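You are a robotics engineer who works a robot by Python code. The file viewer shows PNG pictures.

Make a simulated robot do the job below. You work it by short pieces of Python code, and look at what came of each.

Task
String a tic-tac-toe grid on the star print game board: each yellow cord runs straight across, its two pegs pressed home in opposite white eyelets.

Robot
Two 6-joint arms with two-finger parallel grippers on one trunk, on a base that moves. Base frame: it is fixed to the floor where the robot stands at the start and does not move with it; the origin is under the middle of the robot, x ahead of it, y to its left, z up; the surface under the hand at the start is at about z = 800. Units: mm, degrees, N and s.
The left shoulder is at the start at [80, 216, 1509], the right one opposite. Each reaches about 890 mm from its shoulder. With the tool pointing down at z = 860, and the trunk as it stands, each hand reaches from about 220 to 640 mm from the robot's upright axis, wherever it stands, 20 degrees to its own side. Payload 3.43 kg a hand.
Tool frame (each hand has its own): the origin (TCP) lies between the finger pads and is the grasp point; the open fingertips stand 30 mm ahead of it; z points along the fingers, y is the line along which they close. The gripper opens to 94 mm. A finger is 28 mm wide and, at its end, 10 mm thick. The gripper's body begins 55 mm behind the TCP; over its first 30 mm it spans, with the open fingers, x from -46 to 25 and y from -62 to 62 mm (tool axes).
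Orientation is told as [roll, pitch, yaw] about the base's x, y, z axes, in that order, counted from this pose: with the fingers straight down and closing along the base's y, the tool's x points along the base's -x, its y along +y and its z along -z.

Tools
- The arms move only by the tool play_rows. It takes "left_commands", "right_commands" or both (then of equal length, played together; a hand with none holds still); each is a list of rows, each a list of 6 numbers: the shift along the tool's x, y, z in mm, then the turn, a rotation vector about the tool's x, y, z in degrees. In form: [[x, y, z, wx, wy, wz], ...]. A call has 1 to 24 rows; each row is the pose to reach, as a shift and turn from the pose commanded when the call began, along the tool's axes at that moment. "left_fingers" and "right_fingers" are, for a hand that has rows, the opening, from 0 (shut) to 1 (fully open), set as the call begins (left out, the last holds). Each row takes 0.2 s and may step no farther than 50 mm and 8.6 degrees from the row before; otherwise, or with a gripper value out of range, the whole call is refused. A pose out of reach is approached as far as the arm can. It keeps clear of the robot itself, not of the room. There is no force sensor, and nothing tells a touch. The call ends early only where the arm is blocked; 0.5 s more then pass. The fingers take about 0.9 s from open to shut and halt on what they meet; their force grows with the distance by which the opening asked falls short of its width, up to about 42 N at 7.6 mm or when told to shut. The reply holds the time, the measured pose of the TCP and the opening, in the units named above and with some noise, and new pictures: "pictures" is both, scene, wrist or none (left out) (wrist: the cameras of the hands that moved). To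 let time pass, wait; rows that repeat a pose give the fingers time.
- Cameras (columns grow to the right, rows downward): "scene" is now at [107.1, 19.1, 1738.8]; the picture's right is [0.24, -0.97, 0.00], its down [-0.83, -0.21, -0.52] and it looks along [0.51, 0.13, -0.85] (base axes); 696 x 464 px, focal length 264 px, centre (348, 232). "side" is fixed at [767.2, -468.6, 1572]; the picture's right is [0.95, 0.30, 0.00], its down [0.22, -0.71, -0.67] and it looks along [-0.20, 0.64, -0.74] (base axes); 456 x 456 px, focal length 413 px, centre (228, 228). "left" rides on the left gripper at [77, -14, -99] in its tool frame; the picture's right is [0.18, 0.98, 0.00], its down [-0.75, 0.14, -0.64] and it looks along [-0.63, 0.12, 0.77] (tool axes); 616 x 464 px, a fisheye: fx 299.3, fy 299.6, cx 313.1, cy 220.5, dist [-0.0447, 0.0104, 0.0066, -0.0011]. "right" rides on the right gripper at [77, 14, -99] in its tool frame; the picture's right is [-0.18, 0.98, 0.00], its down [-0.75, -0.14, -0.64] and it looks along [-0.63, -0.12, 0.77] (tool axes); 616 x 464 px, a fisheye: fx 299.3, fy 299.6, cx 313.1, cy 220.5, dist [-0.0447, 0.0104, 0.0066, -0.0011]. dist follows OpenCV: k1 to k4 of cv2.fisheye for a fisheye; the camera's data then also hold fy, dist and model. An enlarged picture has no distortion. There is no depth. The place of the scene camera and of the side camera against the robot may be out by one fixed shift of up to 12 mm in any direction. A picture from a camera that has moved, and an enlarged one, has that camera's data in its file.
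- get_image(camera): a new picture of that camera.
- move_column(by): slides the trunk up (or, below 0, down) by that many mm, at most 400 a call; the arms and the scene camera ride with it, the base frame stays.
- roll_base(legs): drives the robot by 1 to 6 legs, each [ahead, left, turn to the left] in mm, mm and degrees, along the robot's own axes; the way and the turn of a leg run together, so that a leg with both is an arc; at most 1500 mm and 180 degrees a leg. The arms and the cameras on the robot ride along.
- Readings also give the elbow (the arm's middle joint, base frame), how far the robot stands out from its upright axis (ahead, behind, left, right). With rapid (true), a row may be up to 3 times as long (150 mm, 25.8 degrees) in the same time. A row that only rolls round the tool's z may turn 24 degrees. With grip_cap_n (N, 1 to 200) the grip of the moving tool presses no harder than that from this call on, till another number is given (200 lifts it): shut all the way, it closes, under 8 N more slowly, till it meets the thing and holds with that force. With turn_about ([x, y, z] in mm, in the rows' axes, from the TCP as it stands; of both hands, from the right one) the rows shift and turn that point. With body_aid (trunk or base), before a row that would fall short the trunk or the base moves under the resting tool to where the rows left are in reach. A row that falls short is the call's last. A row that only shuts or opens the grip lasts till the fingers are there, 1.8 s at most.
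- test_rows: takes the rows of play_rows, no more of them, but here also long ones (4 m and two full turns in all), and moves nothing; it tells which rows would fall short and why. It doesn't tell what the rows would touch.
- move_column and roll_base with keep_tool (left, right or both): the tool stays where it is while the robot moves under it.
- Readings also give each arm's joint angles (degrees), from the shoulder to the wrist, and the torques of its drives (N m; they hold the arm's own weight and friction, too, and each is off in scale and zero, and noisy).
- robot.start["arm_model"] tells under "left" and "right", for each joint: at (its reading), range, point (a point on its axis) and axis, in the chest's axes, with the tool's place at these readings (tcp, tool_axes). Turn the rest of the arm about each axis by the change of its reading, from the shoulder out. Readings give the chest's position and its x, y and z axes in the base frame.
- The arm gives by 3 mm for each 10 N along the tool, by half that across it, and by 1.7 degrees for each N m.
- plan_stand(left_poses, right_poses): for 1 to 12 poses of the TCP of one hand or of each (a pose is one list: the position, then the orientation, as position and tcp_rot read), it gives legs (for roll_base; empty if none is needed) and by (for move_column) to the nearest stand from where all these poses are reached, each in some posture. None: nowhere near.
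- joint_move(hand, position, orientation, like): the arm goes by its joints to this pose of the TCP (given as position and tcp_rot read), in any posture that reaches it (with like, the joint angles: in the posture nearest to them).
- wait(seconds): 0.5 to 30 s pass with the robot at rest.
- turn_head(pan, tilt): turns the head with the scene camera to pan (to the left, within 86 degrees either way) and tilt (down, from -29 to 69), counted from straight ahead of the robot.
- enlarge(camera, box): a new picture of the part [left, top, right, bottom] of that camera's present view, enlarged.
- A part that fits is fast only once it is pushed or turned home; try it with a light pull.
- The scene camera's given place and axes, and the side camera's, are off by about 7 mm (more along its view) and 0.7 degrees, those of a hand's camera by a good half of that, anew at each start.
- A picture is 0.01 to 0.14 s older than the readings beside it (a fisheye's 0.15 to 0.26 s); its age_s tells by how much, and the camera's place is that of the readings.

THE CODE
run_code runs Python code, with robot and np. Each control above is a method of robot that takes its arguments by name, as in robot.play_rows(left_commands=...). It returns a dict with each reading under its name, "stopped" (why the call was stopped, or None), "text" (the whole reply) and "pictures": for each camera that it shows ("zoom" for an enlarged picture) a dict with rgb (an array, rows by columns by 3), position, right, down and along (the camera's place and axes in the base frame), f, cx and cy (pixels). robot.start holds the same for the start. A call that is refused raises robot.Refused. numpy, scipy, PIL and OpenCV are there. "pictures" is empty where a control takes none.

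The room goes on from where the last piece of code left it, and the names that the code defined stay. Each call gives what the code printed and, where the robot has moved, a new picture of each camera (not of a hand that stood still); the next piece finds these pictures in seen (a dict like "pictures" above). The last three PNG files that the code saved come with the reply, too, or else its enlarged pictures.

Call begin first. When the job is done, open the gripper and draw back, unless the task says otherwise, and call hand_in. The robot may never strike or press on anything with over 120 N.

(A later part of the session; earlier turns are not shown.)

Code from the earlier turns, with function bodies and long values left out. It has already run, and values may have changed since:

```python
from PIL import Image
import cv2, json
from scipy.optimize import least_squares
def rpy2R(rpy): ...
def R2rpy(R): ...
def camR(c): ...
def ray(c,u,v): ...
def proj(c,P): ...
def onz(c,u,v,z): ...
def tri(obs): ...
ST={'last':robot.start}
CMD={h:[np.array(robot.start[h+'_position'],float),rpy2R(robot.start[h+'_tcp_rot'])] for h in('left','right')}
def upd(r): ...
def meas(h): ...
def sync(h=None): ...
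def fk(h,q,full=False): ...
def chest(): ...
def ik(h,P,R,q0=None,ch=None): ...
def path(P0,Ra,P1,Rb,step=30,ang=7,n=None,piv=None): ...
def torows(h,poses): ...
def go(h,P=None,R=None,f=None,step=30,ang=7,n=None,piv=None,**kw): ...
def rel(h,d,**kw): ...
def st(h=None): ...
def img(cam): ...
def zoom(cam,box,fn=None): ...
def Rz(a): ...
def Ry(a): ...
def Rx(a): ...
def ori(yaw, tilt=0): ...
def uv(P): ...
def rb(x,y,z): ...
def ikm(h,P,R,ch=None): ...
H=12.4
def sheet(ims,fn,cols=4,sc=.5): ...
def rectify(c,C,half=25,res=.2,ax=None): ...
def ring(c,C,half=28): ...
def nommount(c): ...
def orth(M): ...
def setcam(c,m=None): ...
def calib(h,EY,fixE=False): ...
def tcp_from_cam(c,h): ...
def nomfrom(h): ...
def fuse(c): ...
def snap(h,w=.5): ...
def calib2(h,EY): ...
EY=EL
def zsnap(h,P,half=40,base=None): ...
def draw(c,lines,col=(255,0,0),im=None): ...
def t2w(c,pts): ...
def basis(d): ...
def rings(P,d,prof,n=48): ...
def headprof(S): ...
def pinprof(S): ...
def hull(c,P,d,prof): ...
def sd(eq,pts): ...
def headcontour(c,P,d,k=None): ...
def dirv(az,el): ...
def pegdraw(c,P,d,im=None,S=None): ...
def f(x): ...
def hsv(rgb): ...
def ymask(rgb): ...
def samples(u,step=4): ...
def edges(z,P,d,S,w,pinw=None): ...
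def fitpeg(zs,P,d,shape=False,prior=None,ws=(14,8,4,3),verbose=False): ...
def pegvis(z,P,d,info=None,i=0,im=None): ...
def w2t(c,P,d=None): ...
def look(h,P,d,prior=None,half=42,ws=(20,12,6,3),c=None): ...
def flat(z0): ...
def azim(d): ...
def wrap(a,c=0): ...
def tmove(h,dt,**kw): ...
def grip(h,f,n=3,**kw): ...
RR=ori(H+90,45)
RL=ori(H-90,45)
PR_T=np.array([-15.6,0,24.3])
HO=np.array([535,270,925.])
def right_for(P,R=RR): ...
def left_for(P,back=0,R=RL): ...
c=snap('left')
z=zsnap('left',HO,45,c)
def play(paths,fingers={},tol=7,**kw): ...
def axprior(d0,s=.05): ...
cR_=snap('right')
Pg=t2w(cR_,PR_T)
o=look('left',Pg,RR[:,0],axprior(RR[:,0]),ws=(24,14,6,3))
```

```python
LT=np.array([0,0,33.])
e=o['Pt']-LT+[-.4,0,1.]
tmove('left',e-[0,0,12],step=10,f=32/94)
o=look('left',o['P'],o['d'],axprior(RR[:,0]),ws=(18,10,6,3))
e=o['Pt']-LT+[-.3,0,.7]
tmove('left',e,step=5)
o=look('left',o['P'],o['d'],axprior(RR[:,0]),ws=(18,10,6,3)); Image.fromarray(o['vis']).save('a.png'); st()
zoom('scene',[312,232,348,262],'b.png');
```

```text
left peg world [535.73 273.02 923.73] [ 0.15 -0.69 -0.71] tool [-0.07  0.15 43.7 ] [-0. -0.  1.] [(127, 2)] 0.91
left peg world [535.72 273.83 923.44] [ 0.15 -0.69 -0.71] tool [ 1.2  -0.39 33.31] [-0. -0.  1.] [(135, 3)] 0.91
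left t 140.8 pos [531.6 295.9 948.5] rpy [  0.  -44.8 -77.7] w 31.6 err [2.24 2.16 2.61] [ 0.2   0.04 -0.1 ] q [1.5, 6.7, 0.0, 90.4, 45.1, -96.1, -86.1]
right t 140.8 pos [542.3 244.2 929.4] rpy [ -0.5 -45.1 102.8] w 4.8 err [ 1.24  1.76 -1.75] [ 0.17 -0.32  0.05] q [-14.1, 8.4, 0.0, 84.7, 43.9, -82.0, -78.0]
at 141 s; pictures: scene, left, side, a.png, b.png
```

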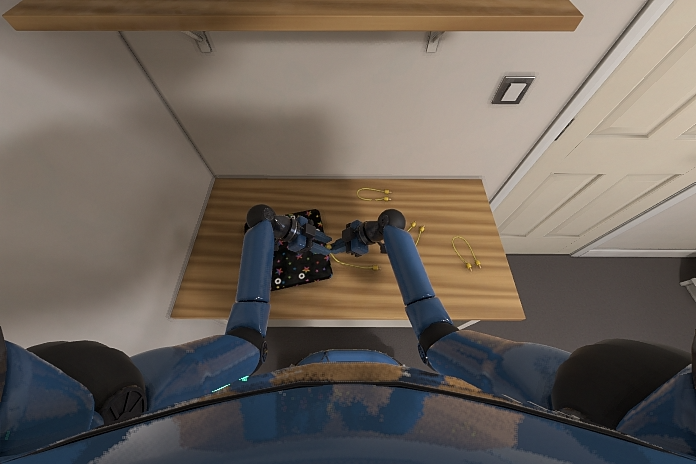

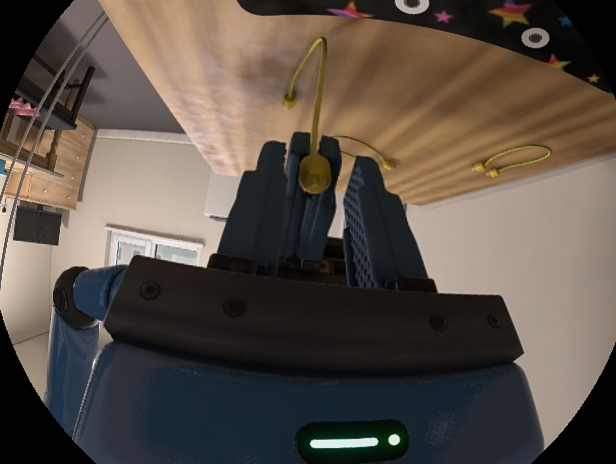

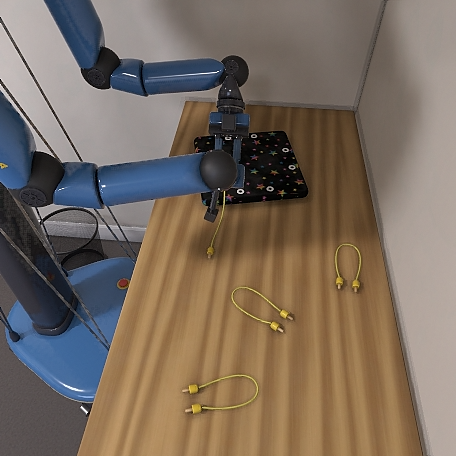

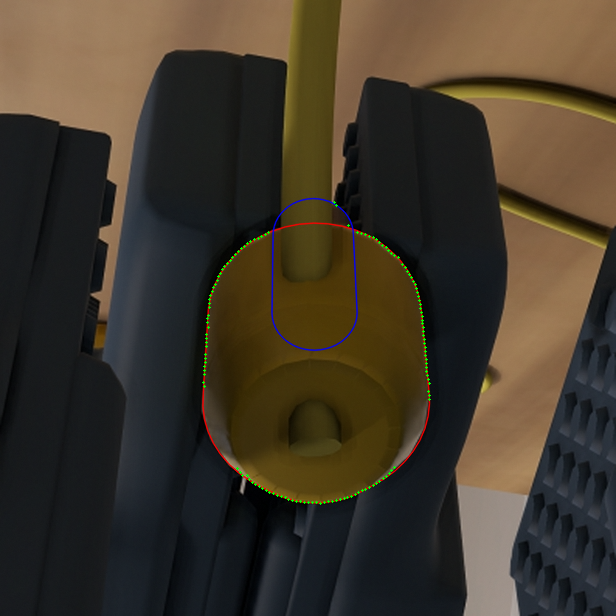

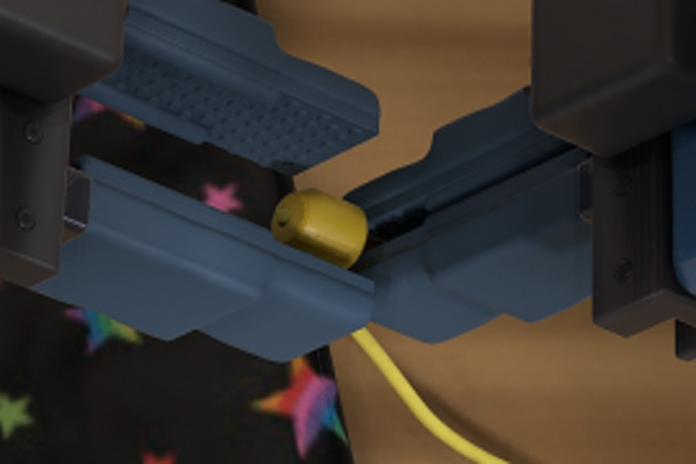

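```python
grip('left',0,5,grip_cap_n=200); st('left')
grip('right',22/94,3)
go('right',CMD['right'][0]+RR[:,0]*20-RR[:,2]*15,step=10)
go('right',CMD['right'][0]+np.array([10,-70,10]),step=25)
c=snap('left')
o=look('left',t2w(c,[1.2,0,33.3]),c['tcp'][1][:,2],axprior(c['tcp'][1][:,2]),ws=(12,6,3),c=c); Image.fromarray(o['vis']).save('a.png'); st()
zoom('scene',[312,232,348,262],'b.png');
```

```text
left t 142.4 pos [531.3 295.8 948.1] rpy [ -0.1 -44.9 -77.6] w 13.1 err [1.94 2.06 2.21] [ 0.08  0.09 -0.07] q [1.5, 6.7, 0.0, 90.3, 45.1, -96.2, -86.1]
left peg world [536.65 273.1  923.08] [ 0.15 -0.69 -0.71] tool [ 0.55  0.62 33.86] [0. 0. 1.] [(55, 1)] 0.84
left t 146.3 pos [531.4 295.8 948. ] rpy [  0.  -44.9 -77.6] w 13.1 err [2.04 2.06 2.11] [ 0.1   0.02 -0.  ] q [1.5, 6.7, 0.0, 90.4, 45.1, -96.1, -86.1]
right t 146.3 pos [556.1 149.  938.3] rpy [ -0.5 -45.2 102.6] w 21.8 err [-0.27  0.73  0.68] [ 0.27 -0.3  -0.15] q [-0.6, 5.4, 0.0, 90.0, 45.3, -93.0, -86.0]
at 146 s; pictures: scene, right, left, side, a.png, b.png
```

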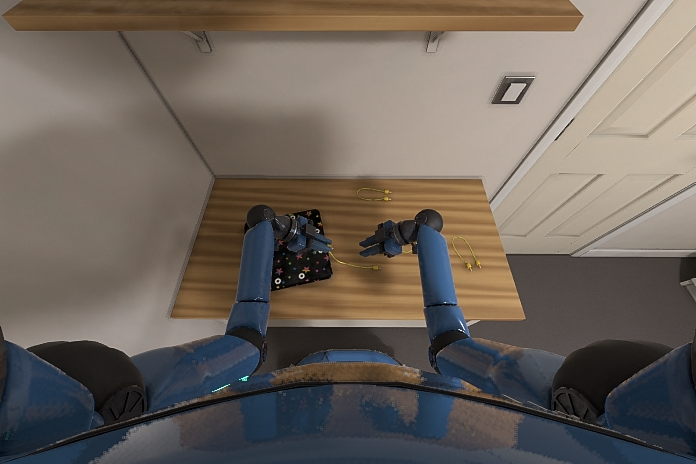

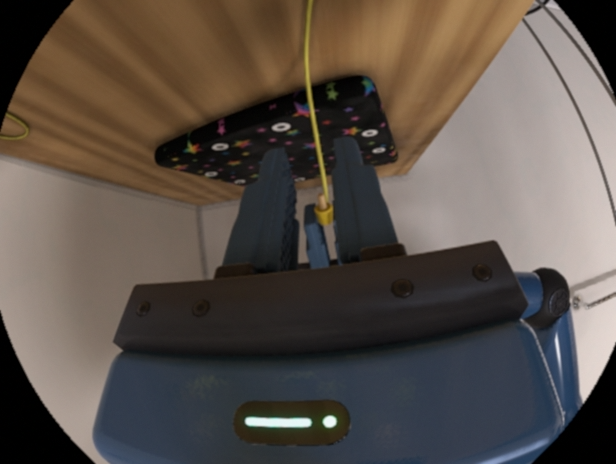

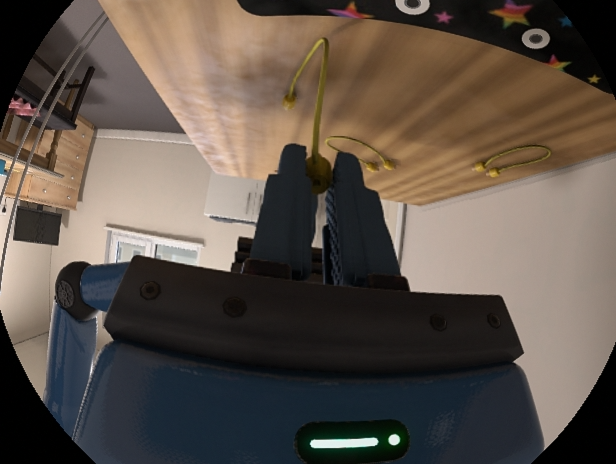

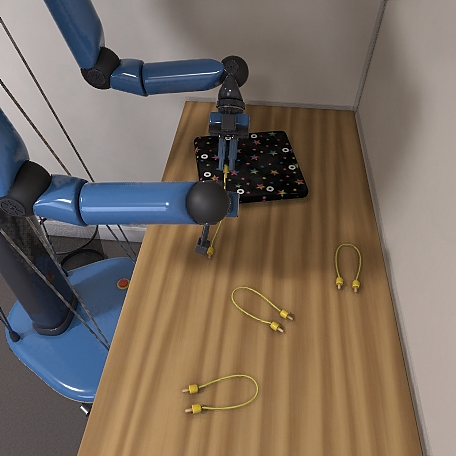

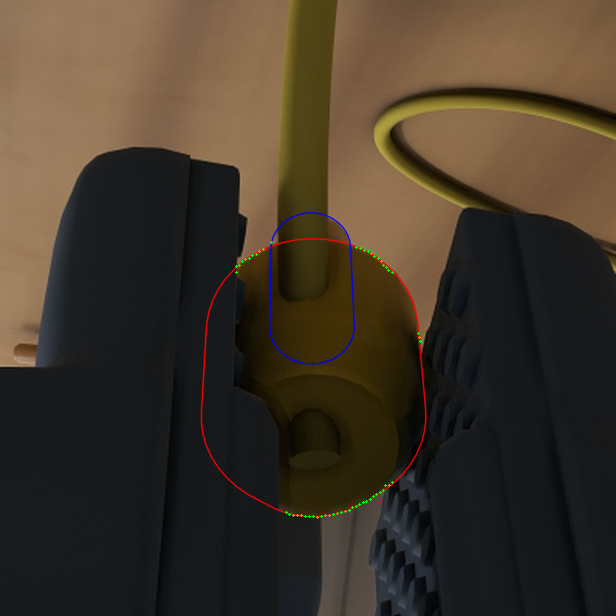

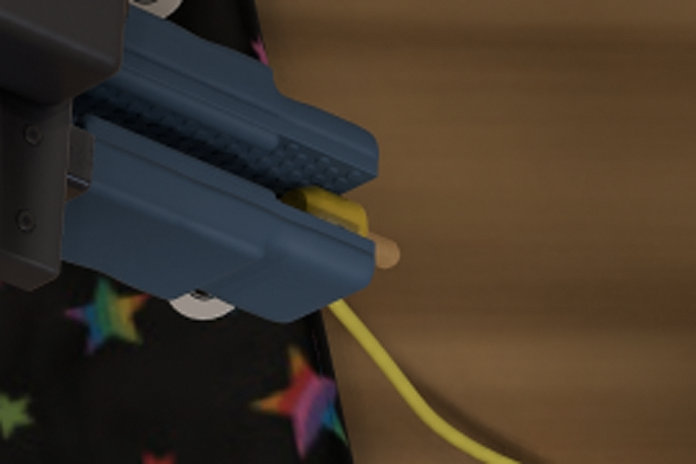

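```python
PL_T=np.array([1.,0.2,33.5])
go('right',[560,140,950],ori(110,10),f=1)
RV=ori(-65)
go('left',[510,320,945],RV,step=15,ang=5)
E=EY['N2']; print(E)
go('left',E+[0,0,33.5+13+45]-RV@[1,0,0],RV,step=15)
go('left',E+[0,0,33.5+13+15]-RV@[1,0,0],RV,step=10)
print(ikm('right',E+np.array([60,-130,70]),ori(115,15)))
go('right',E+np.array([60,-130,70]),ori(115,15))
cL=snap('left'); cRr=snap('right'); Pg=t2w(cL,PL_T); dg=cL['tcp'][1][:,2]
zL=zsnap('left',Pg+dg*10,45,cL); zR=zsnap('right',Pg+dg*10,35,cRr)
sheet([pegdraw(zL,Pg,dg),pegdraw(zR,Pg,dg)],'a.png',2,1); st()
```

```text
[420.83 428.86 827.76]
(array([-35.73,  14.33,   0.  ,  80.98,  13.77, -89.33, -66.3 ]), 1.1038021540033882e-12)
left t 156.8 pos [423.1 429.  890.7] rpy [ -0.1   0.2 -64.9] w 13.1 err [1.85 1.05 1.44] [0.14 0.18 0.1 ] q [3.5, -5.4, 0.0, 104.7, 0.0, -99.3, -80.8]
right t 156.8 pos [480.9 300.4 897.4] rpy [ -0.2 -14.9 114.9] w 93.9 err [ 0.07  1.54 -0.36] [-0.01 -0.22 -0.15] q [-35.9, 14.3, 0.0, 80.8, 13.5, -88.9, -66.1]
at 157 s; pictures: scene, right, left, side, a.png
```

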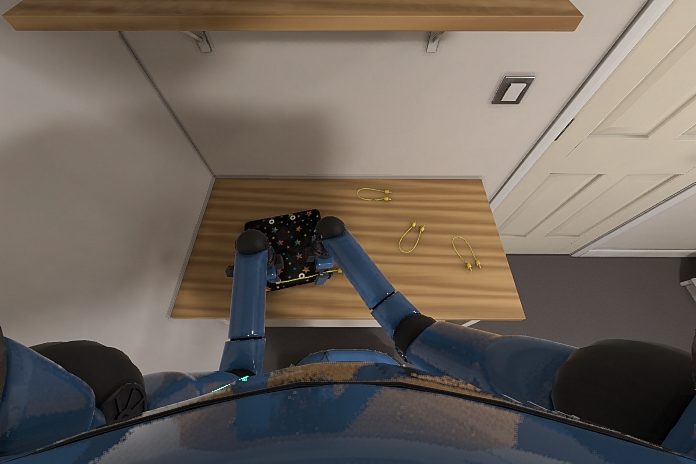

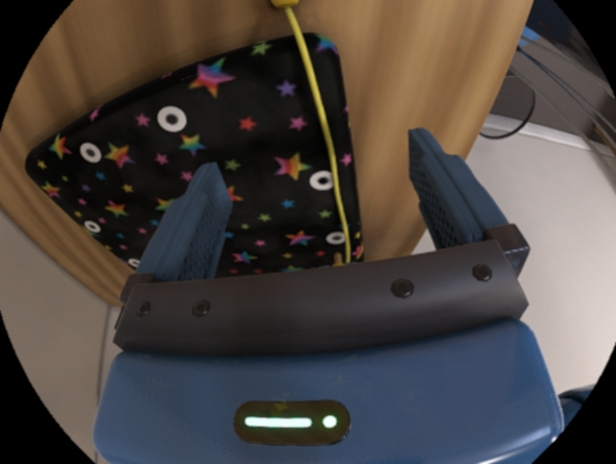

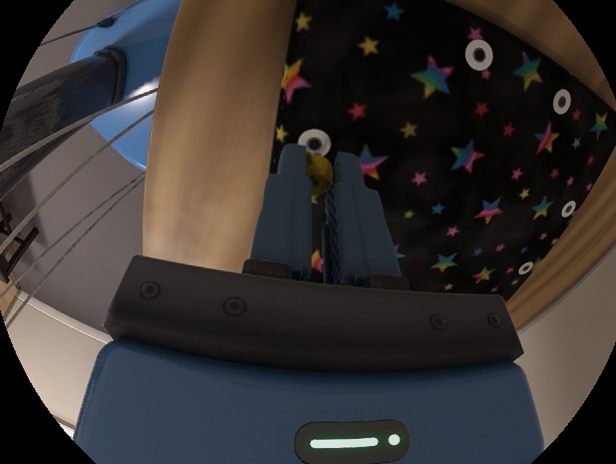

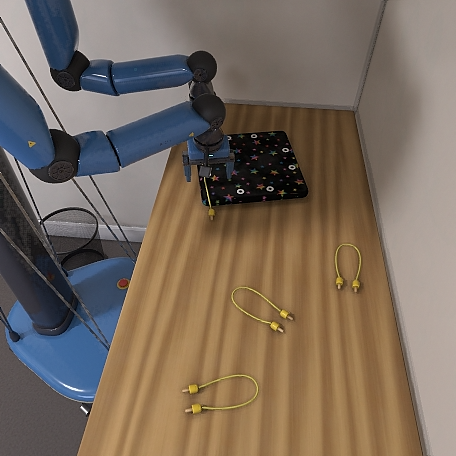

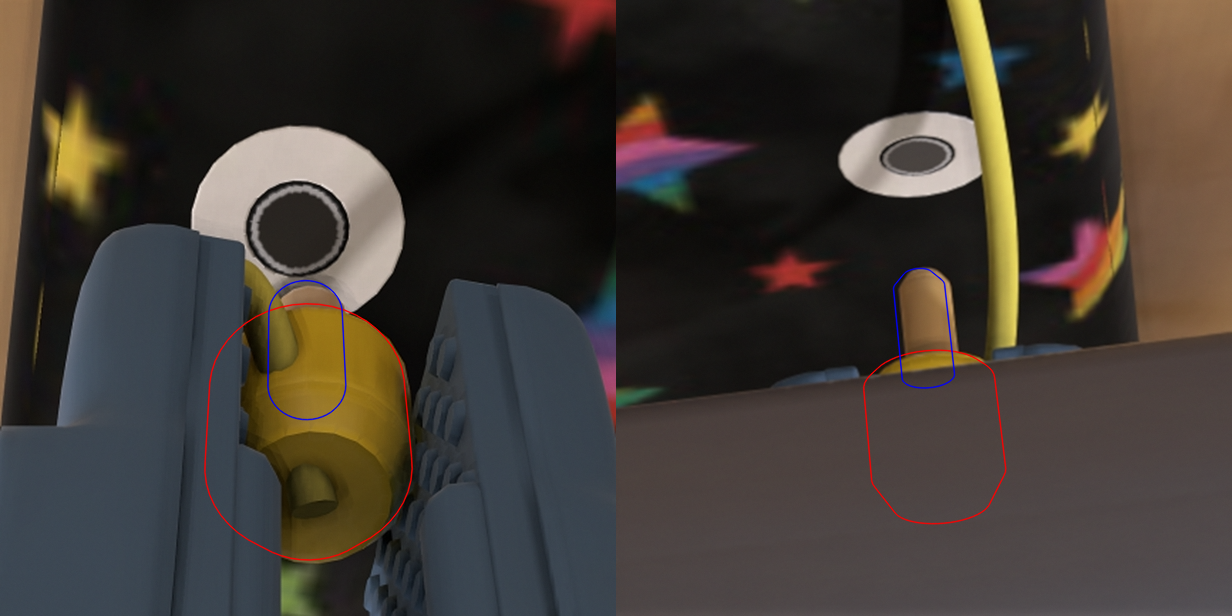

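```python
go('right',[560,200,930],ori(115,15))
rel('left',[0,0,25],step=12)
go('left',None,ori(25),ang=8)
go('left',None,ori(108),ang=8)
RV=ori(108)
go('left',E+[0,0,33.5+13+12]-RV@[1,0,0],RV,step=10)
Pr=E+dirv(-25,0)*150+[0,0,50]
print(ikm('right',Pr,ori(155,25)),ikm('right',E+dirv(-35,0)*150+[0,0,50],ori(145,25)))
cL=snap('left'); Pg=t2w(cL,PL_T); dg=cL['tcp'][1][:,2]
zL=zsnap('left',Pg+dg*10,45,cL)
Image.fromarray(pegdraw(zL,Pg,dg)).save('a.png'); st()
```

```text
(array([ -31.44,   51.1 ,    0.  ,   12.5 ,   23.98,  -71.52, -119.89]), 15.52699108650904) (array([ -30.07,   39.74,    0.  ,   33.58,   24.76,  -80.08, -108.32]), 3.6070240086190053e-13)
left t 166.8 pos [423.8 430.8 888.4] rpy [ -0.1  -0.1 107.9] w 13.1 err [3.28 0.99 2.14] [ 0.13 -0.06 -0.1 ] q [3.7, -5.5, 0.0, 104.1, -0.3, -98.5, 91.8]
right t 166.8 pos [560.  203.1 927.6] rpy [ -0.2 -14.9 114.9] w 93.9 err [ 0.   3.1 -2.4] [-0.01 -0.22 -0.15] q [-19.7, 13.9, 0.0, 86.8, 14.8, -98.2, -80.2]
at 167 s; pictures: scene, right, left, side, a.png
```

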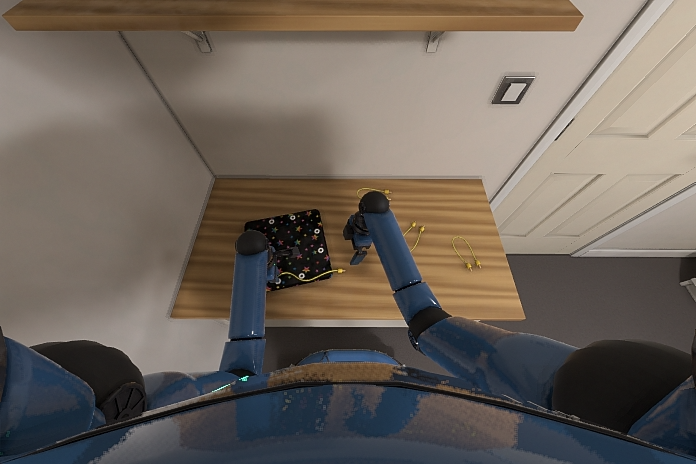

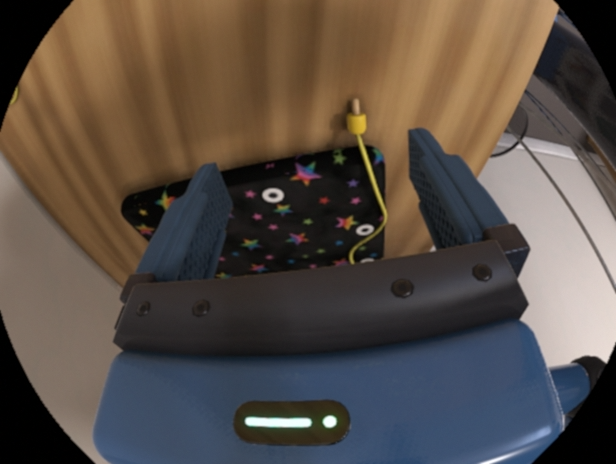

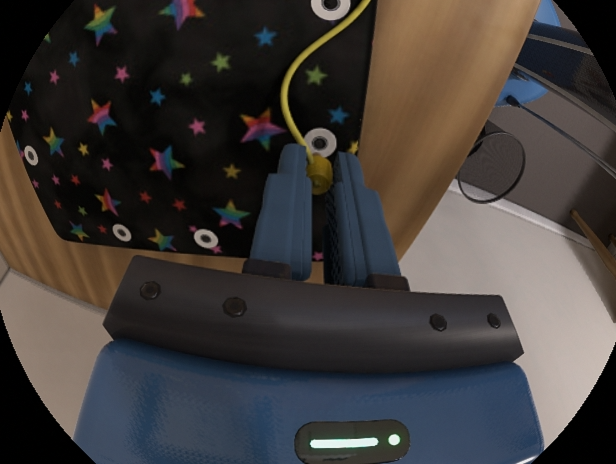

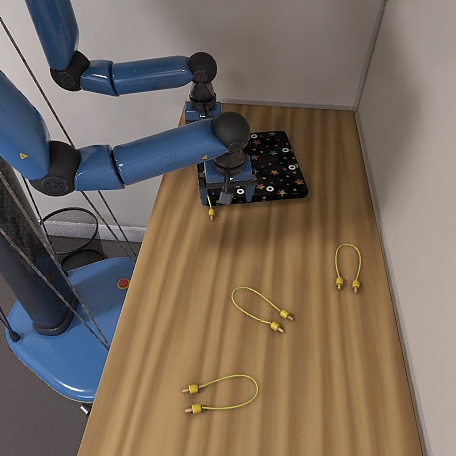

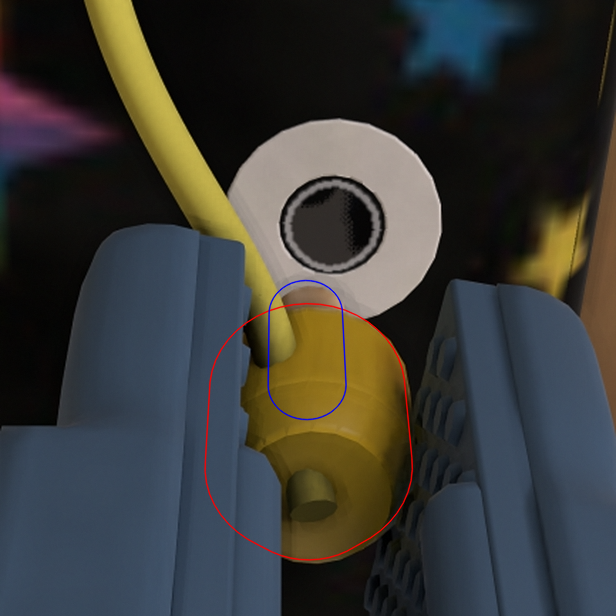

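```python
Pr=E+dirv(-35,0)*155+[0,0,55]
go('right',Pr,ori(145,27),step=25)
def ringz(c,C):
    # eyelet centre from the outer white edge, tolerant of hidden parts
    C=np.array(C,float); a=c['rgb'].astype(np.float32)/255; m=cv2.GaussianBlur(a.min(2),(0,0),.8); mx=cv2.GaussianBlur(a.max(2),(0,0),.8)
    th=np.linspace(0,2*np.pi,120,endpoint=False); U=np.c_[np.cos(th),np.sin(th),0*th]; R_=9.5
    for w in (4,2,1):
        t=np.arange(R_-w-.6,R_+w+.6,.05); P=C+U[:,None,:]*t[None,:,None]; u=(proj(c,P.reshape(-1,3))-(.5 if 'model' not in c else 0)).astype(np.float32).reshape(len(th),len(t),2)
        pm=cv2.remap(m,u[...,0],u[...,1],cv2.INTER_LINEAR); px=cv2.remap(mx,u[...,0],u[...,1],cv2.INTER_LINEAR)
        g=np.zeros(pm.shape); g[:,4:-4]=pm[:,:-8]-pm[:,8:]
        good=(np.roll(pm,10,1)>.72*np.roll(px,10,1))&(np.roll(pm,10,1)>.22)&(np.roll(px,-10,1)<.16); g*=good; g[:,:10]=0; g[:,-10:]=0
        j=g.argmax(1); ok=g.max(1)>.12; p=(C+U*t[j][:,None])[ok,:2]
        if len(p)<12: return None
        s=least_squares(lambda x:np.r_[np.hypot(p[:,0]-x[0],p[:,1]-x[1])-x[2],(x[2]-9.5)*1],[C[0],C[1],R_],loss='soft_l1',f_scale=.1)
        C[:2]=s.x[:2]
    return C,s.x[2],len(p)
def circ(C,r): th=np.linspace(0,2*np.pi,49); return C+r*np.c_[np.cos(th),np.sin(th),0*th]
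cL=snap('left'); cRr=snap('right'); Pg=t2w(cL,PL_T); dg=cL['tcp'][1][:,2]
oL=look('left',Pg,dg,axprior(dg),ws=(8,5,3),c=cL,half=48); oR=look('right',Pg,dg,axprior(dg),ws=(14,8,4,3),c=cRr,half=40)
ims=[]
for o in (oL,oR):
    rr=ringz(o['z'],E); print(rr, 'tip-hole',o['P']+o['d']*13-rr[0]); ims.append(draw(o['z'],[circ(rr[0],9.5),[rr[0]]],im=o['vis']))
sheet(ims,'a.png',2,1)
```

```text
left peg world [422.75 429.46 854.23] [ 0.    0.01 -1.  ] tool [ 0.67  0.59 33.62] [-0. -0.  1.] [(59, 4)] 0.95
right peg world [423.6  428.89 854.57] [-0.  0. -1.] tool [-123.34   -0.31   93.62] [0.45 0.   0.89] [(51, 24)] 1.0
(array([421.4 , 427.98, 827.76]), np.float64(9.503611903005806), 77) tip-hole [ 1.38  1.6  13.48]
(array([419.68, 429.28, 827.76]), np.float64(9.778409478571502), 86) tip-hole [ 3.92 -0.34 13.81]
at 170 s; pictures: scene, right, side, a.png
```

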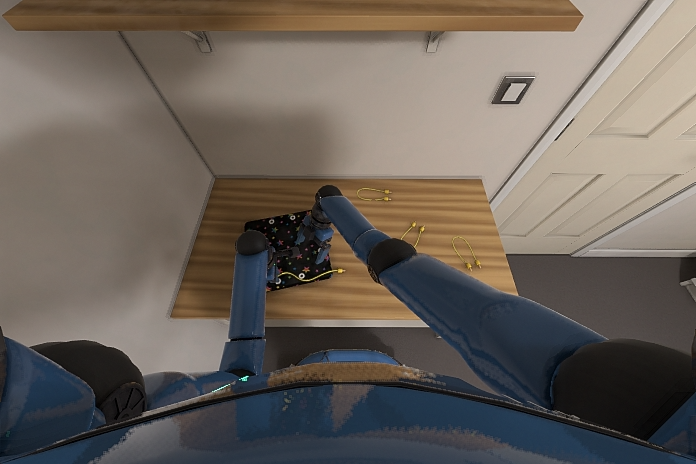

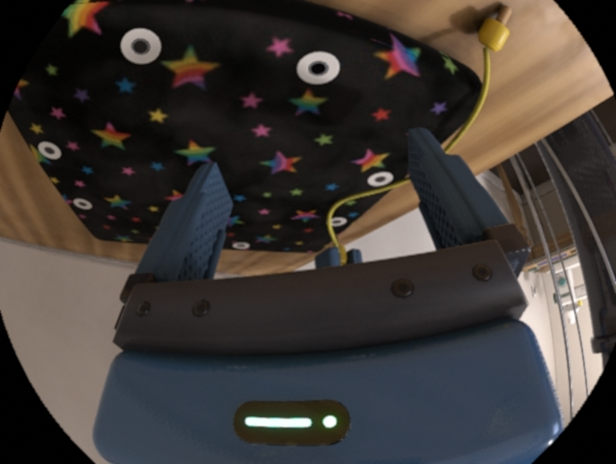

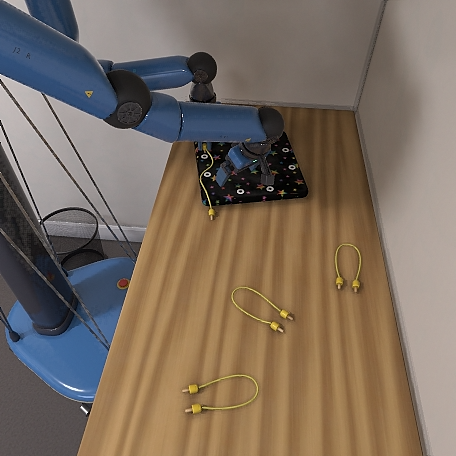

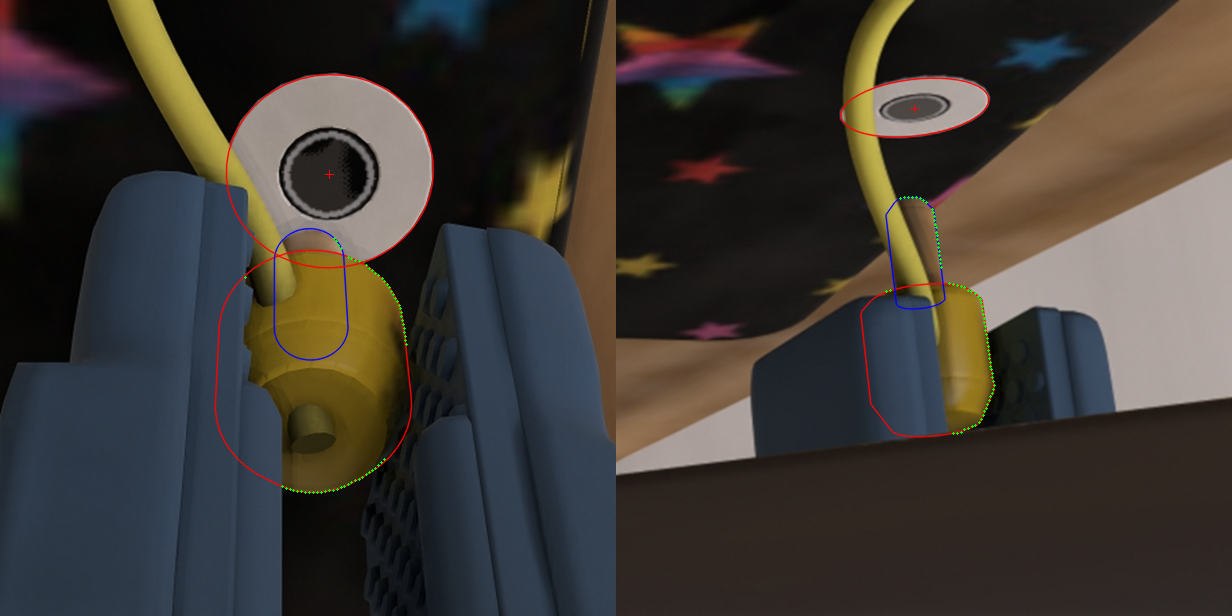

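```python
PL_T=oL['Pt'].copy(); DL_T=oL['dt'].copy()
def gap(E,fit=True):
    global PL_T
    c=snap('left'); Pg=t2w(c,PL_T); dg=c['tcp'][1]@DL_T
    z=zsnap('left',Pg+dg*4,48,c); rr=ringz(z,E)
    im=pegdraw(z,Pg,dg)
    if rr is None: print('no ring'); return None,im,z
    g=Pg+dg*13-rr[0]; print('tip-hole',g,'r',round(rr[1],2),rr[2],'hole',rr[0])
    return g,draw(z,[circ(rr[0],9.5),[rr[0]]],im=im),z
rel('left',[-1.38,-1.6,-6],step=3)
g,im,z=gap(E)
rel('left',[-g[0],-g[1],3-g[2]],step=2)
g,im,z=gap(E)
zR=zsnap('right',E+[0,0,12],40)
sheet([im,zR['rgb']],'a.png',2,1); st('left')
```

```text
tip-hole [ 0.07 -0.12  8.54] r 9.58 62 hole [420.73 429.24 827.76]
tip-hole [-0.15 -0.58  2.87] r 9.57 53 hole [420.98 429.84 827.76]
left t 173.3 pos [421.4 430.1 877.7] rpy [ -0.1  -0.1 107.9] w 13.1 err [2.34 1.77 2.98] [ 0.13 -0.06 -0.1 ] q [3.4, -5.9, 0.0, 102.4, -0.3, -96.5, 92.1]
at 173 s; pictures: scene, left, side, a.png
```

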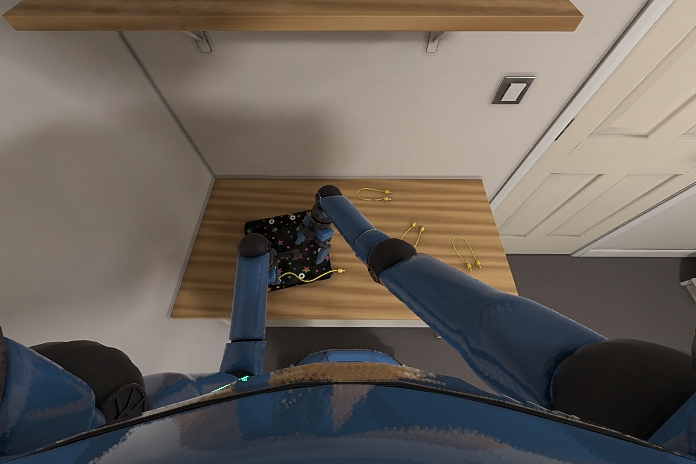

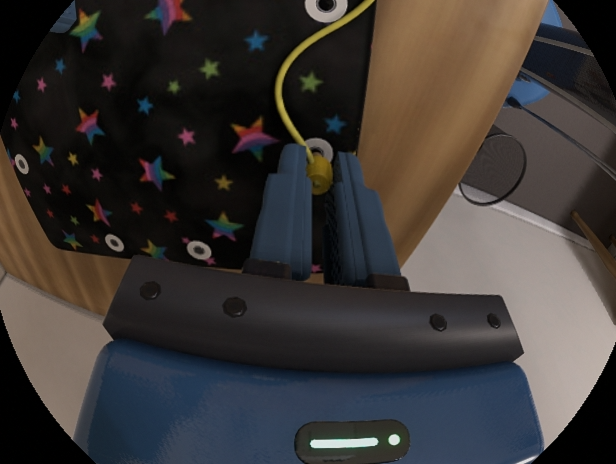

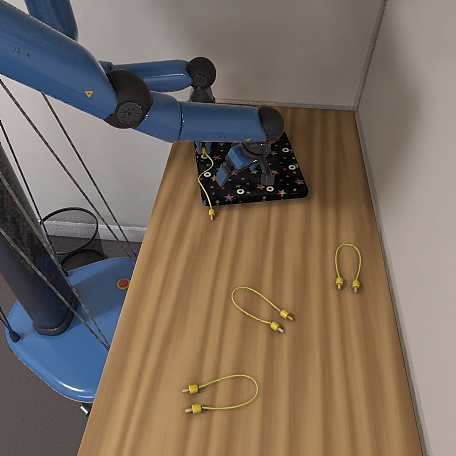

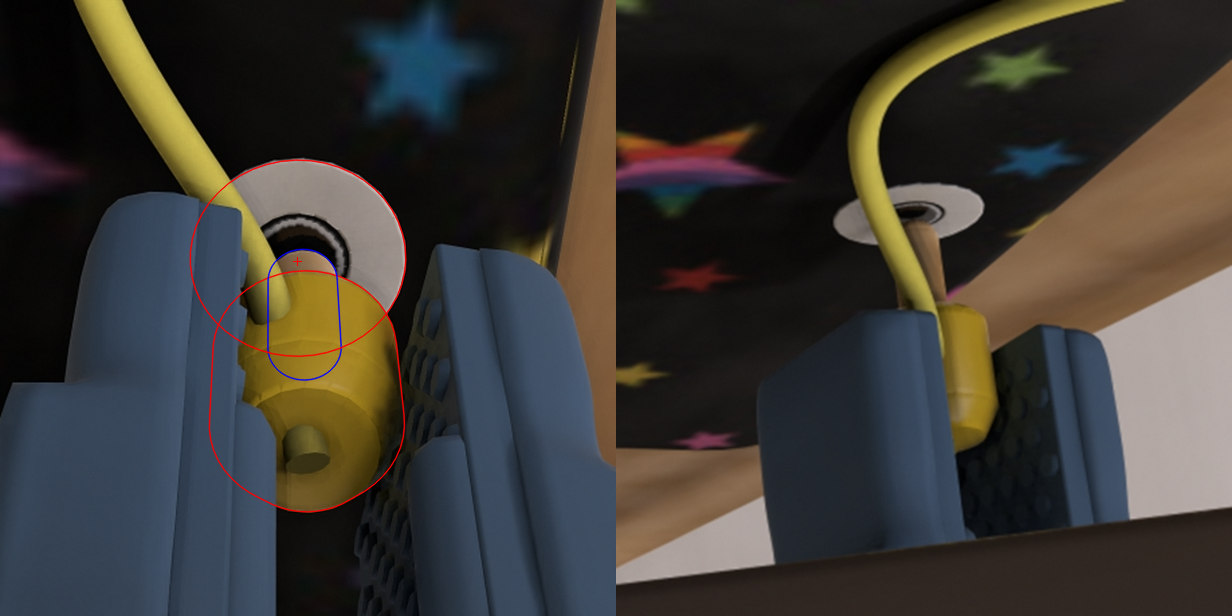

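```python
def tq(h): return np.array(ST['last'][h+'_joint torques'])
def jac(h,q):
    p0,R0_=fk(h,q); J=[]
    for i in [0,1,3,4,5,6]:
        q2=np.array(q,float); q2[i]+=.01; p,R=fk(h,q2); J.append((p-p0)/np.radians(.01)/1000)
    return np.array(J)
def tqavg(h,n=3):
    T=[]
    for i in range(n): upd(robot.wait(seconds=.5)); T.append(tq(h))
    return np.mean(T,0)
T0=tqavg('left'); print(T0)
ims=[]
for dz in (5,4,4):
    rel('left',[0,.2 if dz==5 else 0,-dz],step=1.5); T=tqavg('left',2); st('left'); print('  dT',T-T0)
    zR=zsnap('right',E+[0,0,12],30); ims.append(zR['rgb'])
g,im,z=gap(E); ims.append(im)
sheet(ims,'a.png',2,1); print(jac('left',ST['last']['left_joint angles']))
```

```text
[-0.19  7.46 -0.01  5.05 -0.03 -0.01  0.01]
left t 176.7 pos [422.6 429.9 872.5] rpy [ -0.2   0.  107.9] w 13.1 err [3.54 1.37 2.78] [ 0.06 -0.19 -0.1 ] q [3.6, -5.9, 0.0, 101.8, 0.0, -95.6, 91.9]
  dT [ 1.01 -1.35  0.17 -0.43 -0.44 -0.51 -0.01]
left t 179.1 pos [421.2 428.6 867.6] rpy [ -0.2  -0.3 108. ] w 13.1 err [2.14 0.07 1.88] [ 0.35 -0.1  -0.  ] q [3.5, -5.9, 0.0, 100.9, -0.2, -94.7, 92.1]
  dT [ 0.12 -2.02  0.06 -0.7  -0.11 -0.52  0.03]
left t 181.6 pos [421.4 429.6 865.8] rpy [ -0.3   0.1 107.8] w 13.1 err [2.34 1.07 4.08] [-0.   -0.32 -0.2 ] q [3.7, -5.8, 0.0, 100.5, 0.0, -94.4, 91.8]
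  dT [ 0.95 -2.5   0.05 -1.68 -0.53 -0.17  0.01]
tip-hole [ 0.21  0.29 -8.09] r 9.05 43 hole [421.17 428.45 827.76]
[[-0.02  0.32 -0.  ]
 [ 0.58  0.04  0.32]
 [ 0.22  0.01  0.32]
 [ 0.01 -0.2   0.  ]
 [ 0.2   0.01  0.  ]
 [ 0.    0.    0.  ]]
at 183 s; pictures: scene, left, side, a.png
```

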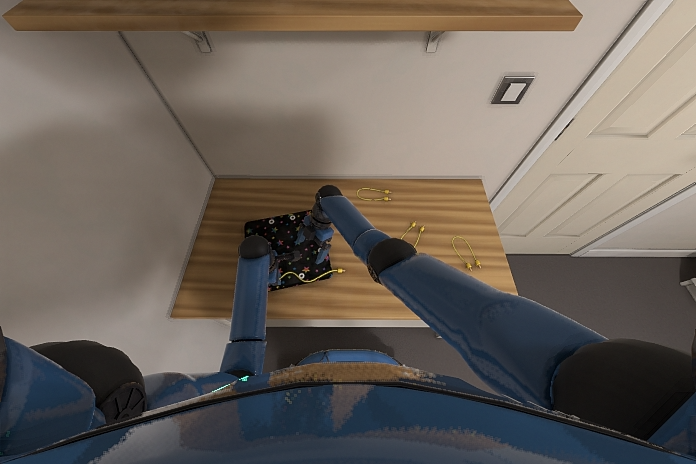

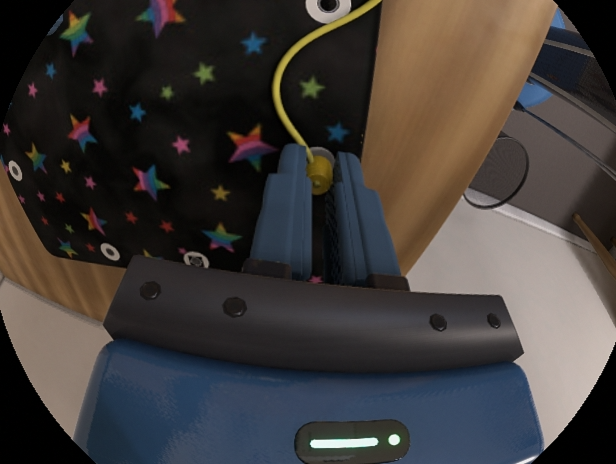

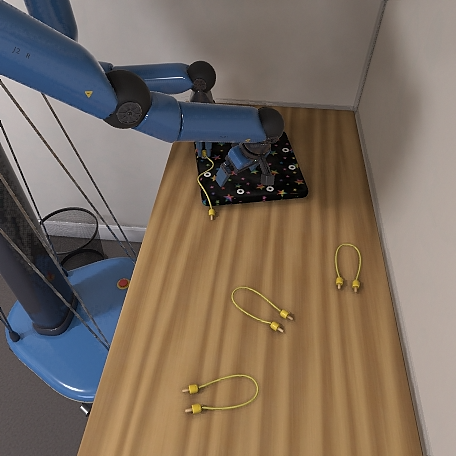

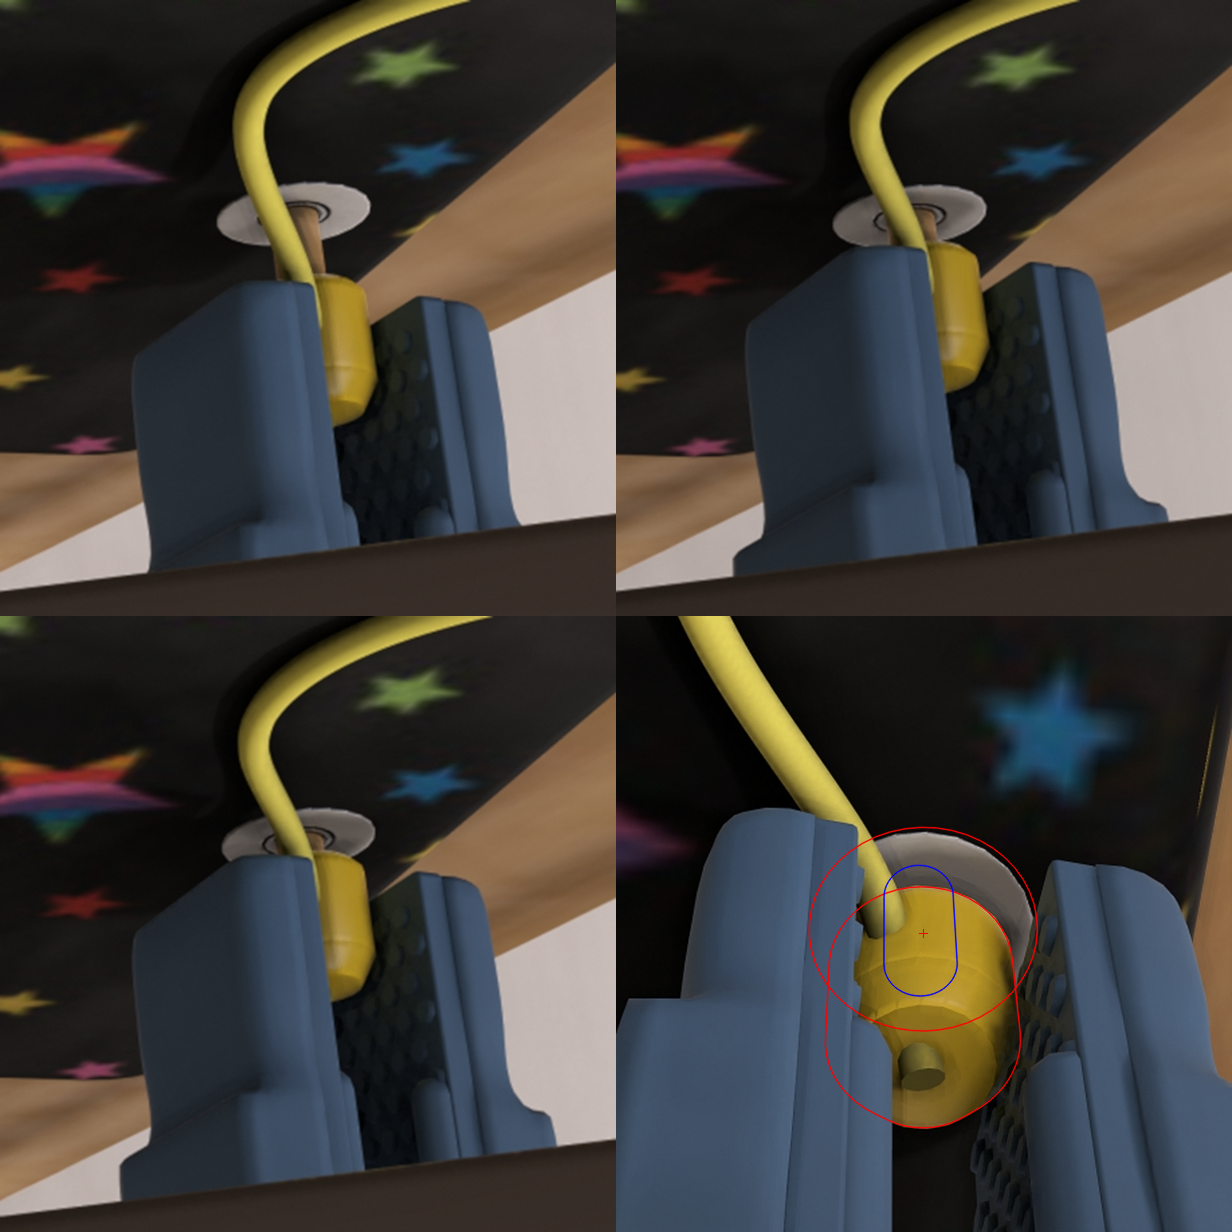

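```python
def force(h,T,T0):
    J=jac(h,ST['last'][h+'_joint angles']); d=(T-T0)[[0,1,3,4,5,6]]; w=np.array([1,.7,1,2,2,0])[:,None]
    return -np.linalg.lstsq(J*w,d*w[:,0],rcond=None)[0]
ims=[]
for dz in (3,3,3,2):
    rel('left',[0,0,-dz],step=1,tol=15); T=tqavg('left',2); F=force('left',T,T0); st('left'); print('  F',F)
    zR=zsnap('right',E+[0,0,12],25); ims.append(zR['rgb'])
    if F[2]>28: break
sheet(ims,'a.png',2,1)
g,im,z=gap(E); Image.fromarray(im).save('b.png')
```

```text
left t 184.4 pos [421.4 428.2 863.5] rpy [ -0.3   0.1 107.8] w 13.1 err [ 2.34 -0.33  4.78] [-0.   -0.32 -0.2 ] q [3.7, -5.8, 0.0, 99.9, 0.0, -93.8, 91.9]
  F [ 2.31 -2.34  3.34]
left t 186.6 pos [422.1 427.8 861.9] rpy [ -0.2   0.  107.8] w 13.1 err [ 3.04 -0.73  6.18] [ 0.06 -0.19 -0.2 ] q [3.7, -5.7, 0.0, 99.6, 0.0, -93.7, 91.9]
  F [ 1.49 -2.06  7.2 ]
left t 188.9 pos [422.1 427.8 861.9] rpy [ -0.3  -0.2 107.9] w 13.1 err [ 3.04 -0.73  9.18] [ 0.28 -0.22 -0.1 ] q [3.6, -5.6, 0.0, 99.4, -0.1, -93.6, 91.9]
  F [-0.29 -1.38 13.18]
left t 191.1 pos [422.1 427.8 861.4] rpy [ -0.2  -0.2 107.9] w 13.0 err [ 3.04 -0.73 10.68] [ 0.25 -0.13 -0.1 ] q [3.6, -5.5, 0.0, 99.2, -0.1, -93.5, 91.9]
  F [-3.72 -1.51 17.  ]
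tip-hole [  0.23   0.07 -13.06] r 9.48 24 hole [420.79 428.14 827.76]
at 192 s; pictures: scene, left, side, a.png, b.png
```

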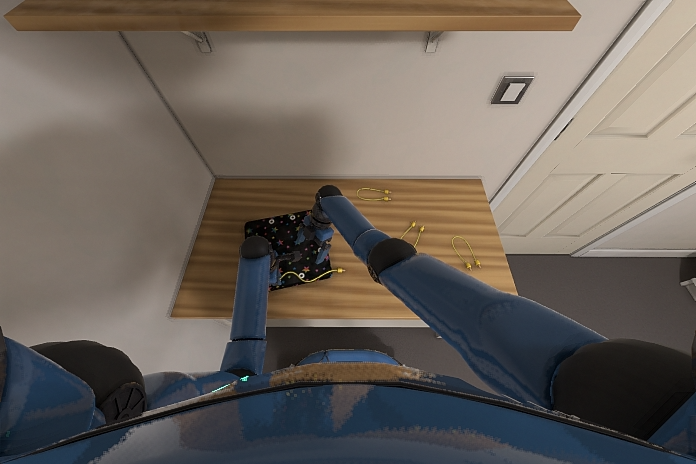

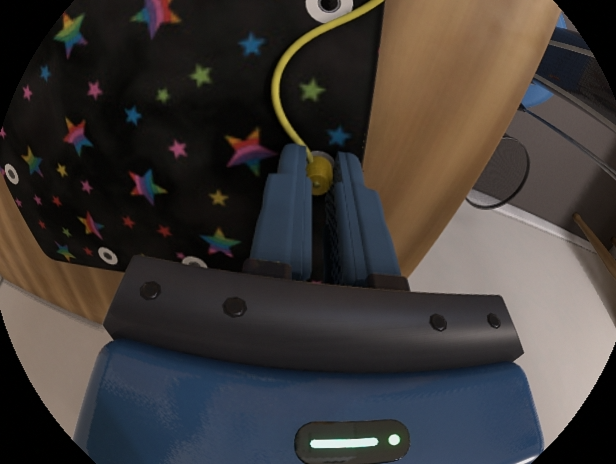

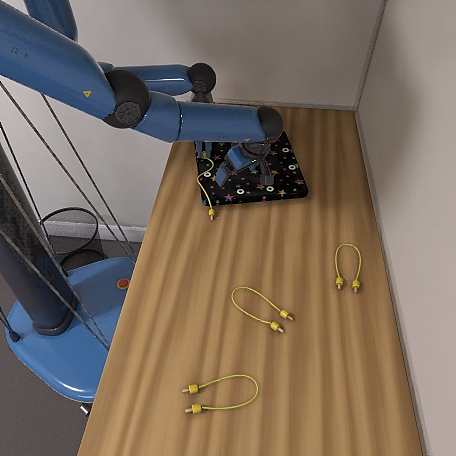

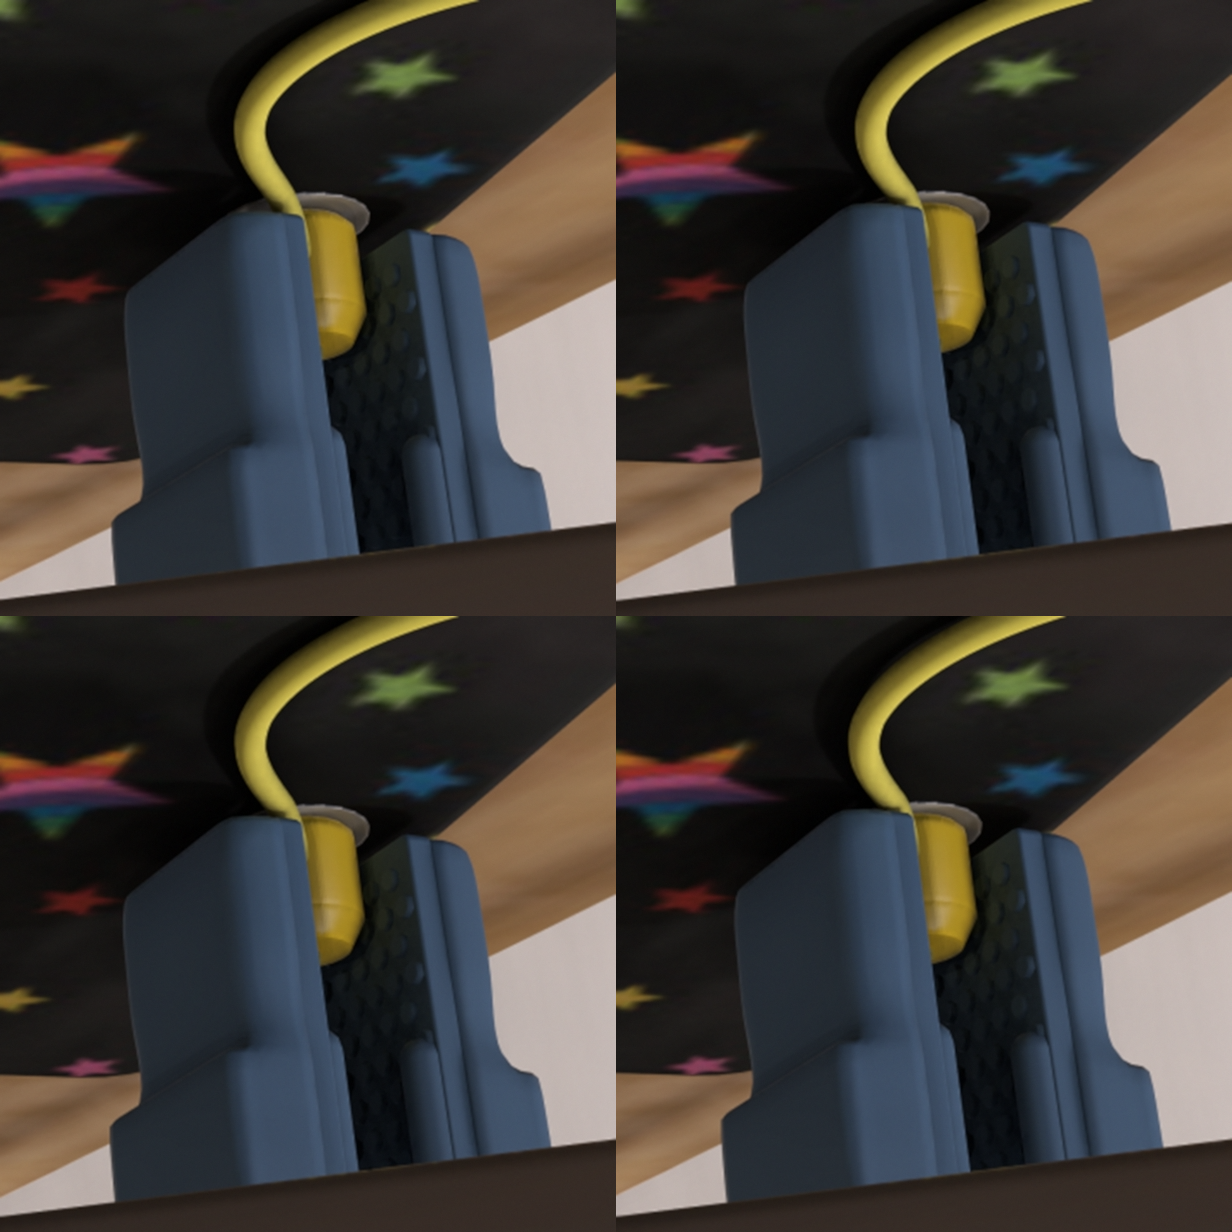

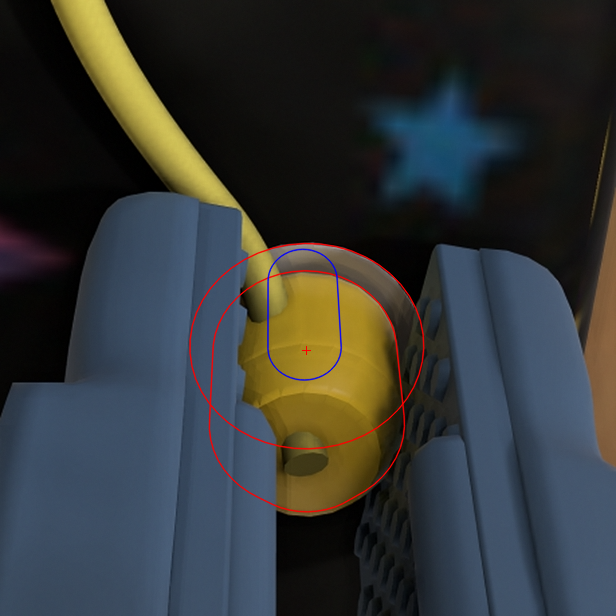

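```python
ims=[]
for dz in (8,1.5,1):
    rel('left',[0,0,dz],step=1.5,tol=15); T=tqavg('left',2); F=force('left',T,T0); st('left'); print('  F',F)
    zR=zsnap('right',E+[0,0,12],25); ims.append(zR['rgb'])
g,im,z=gap(E); ims.append(im)
sheet(ims,'a.png',2,1)
```

```text
left t 194.4 pos [422.1 427.9 861.4] rpy [ -0.3  -0.1 107.9] w 13.0 err [ 3.04 -0.63  2.68] [ 0.19 -0.25 -0.1 ] q [3.6, -5.8, 0.0, 99.7, -0.1, -93.6, 91.9]
  F [ 3.19 -2.25  0.92]
left t 196.4 pos [422.1 428.  861.4] rpy [ -0.2   0.  107.9] w 13.0 err [ 3.04 -0.53  1.18] [ 0.06 -0.19 -0.1 ] q [3.7, -5.9, 0.0, 99.8, 0.0, -93.6, 91.9]
  F [ 4.04 -2.84 -3.17]
left t 198.1 pos [422.1 427.9 861.5] rpy [ -0.2  -0.1 108. ] w 13.0 err [ 3.04 -0.63  0.28] [ 0.16 -0.16 -0.  ] q [3.5, -5.9, 0.0, 99.8, -0.2, -93.7, 92.1]
  F [ 4.73 -0.69 -4.67]
tip-hole [  0.23   0.05 -12.97] r 9.5 24 hole [420.73 428.13 827.76]
at 199 s; pictures: scene, side, a.png
```

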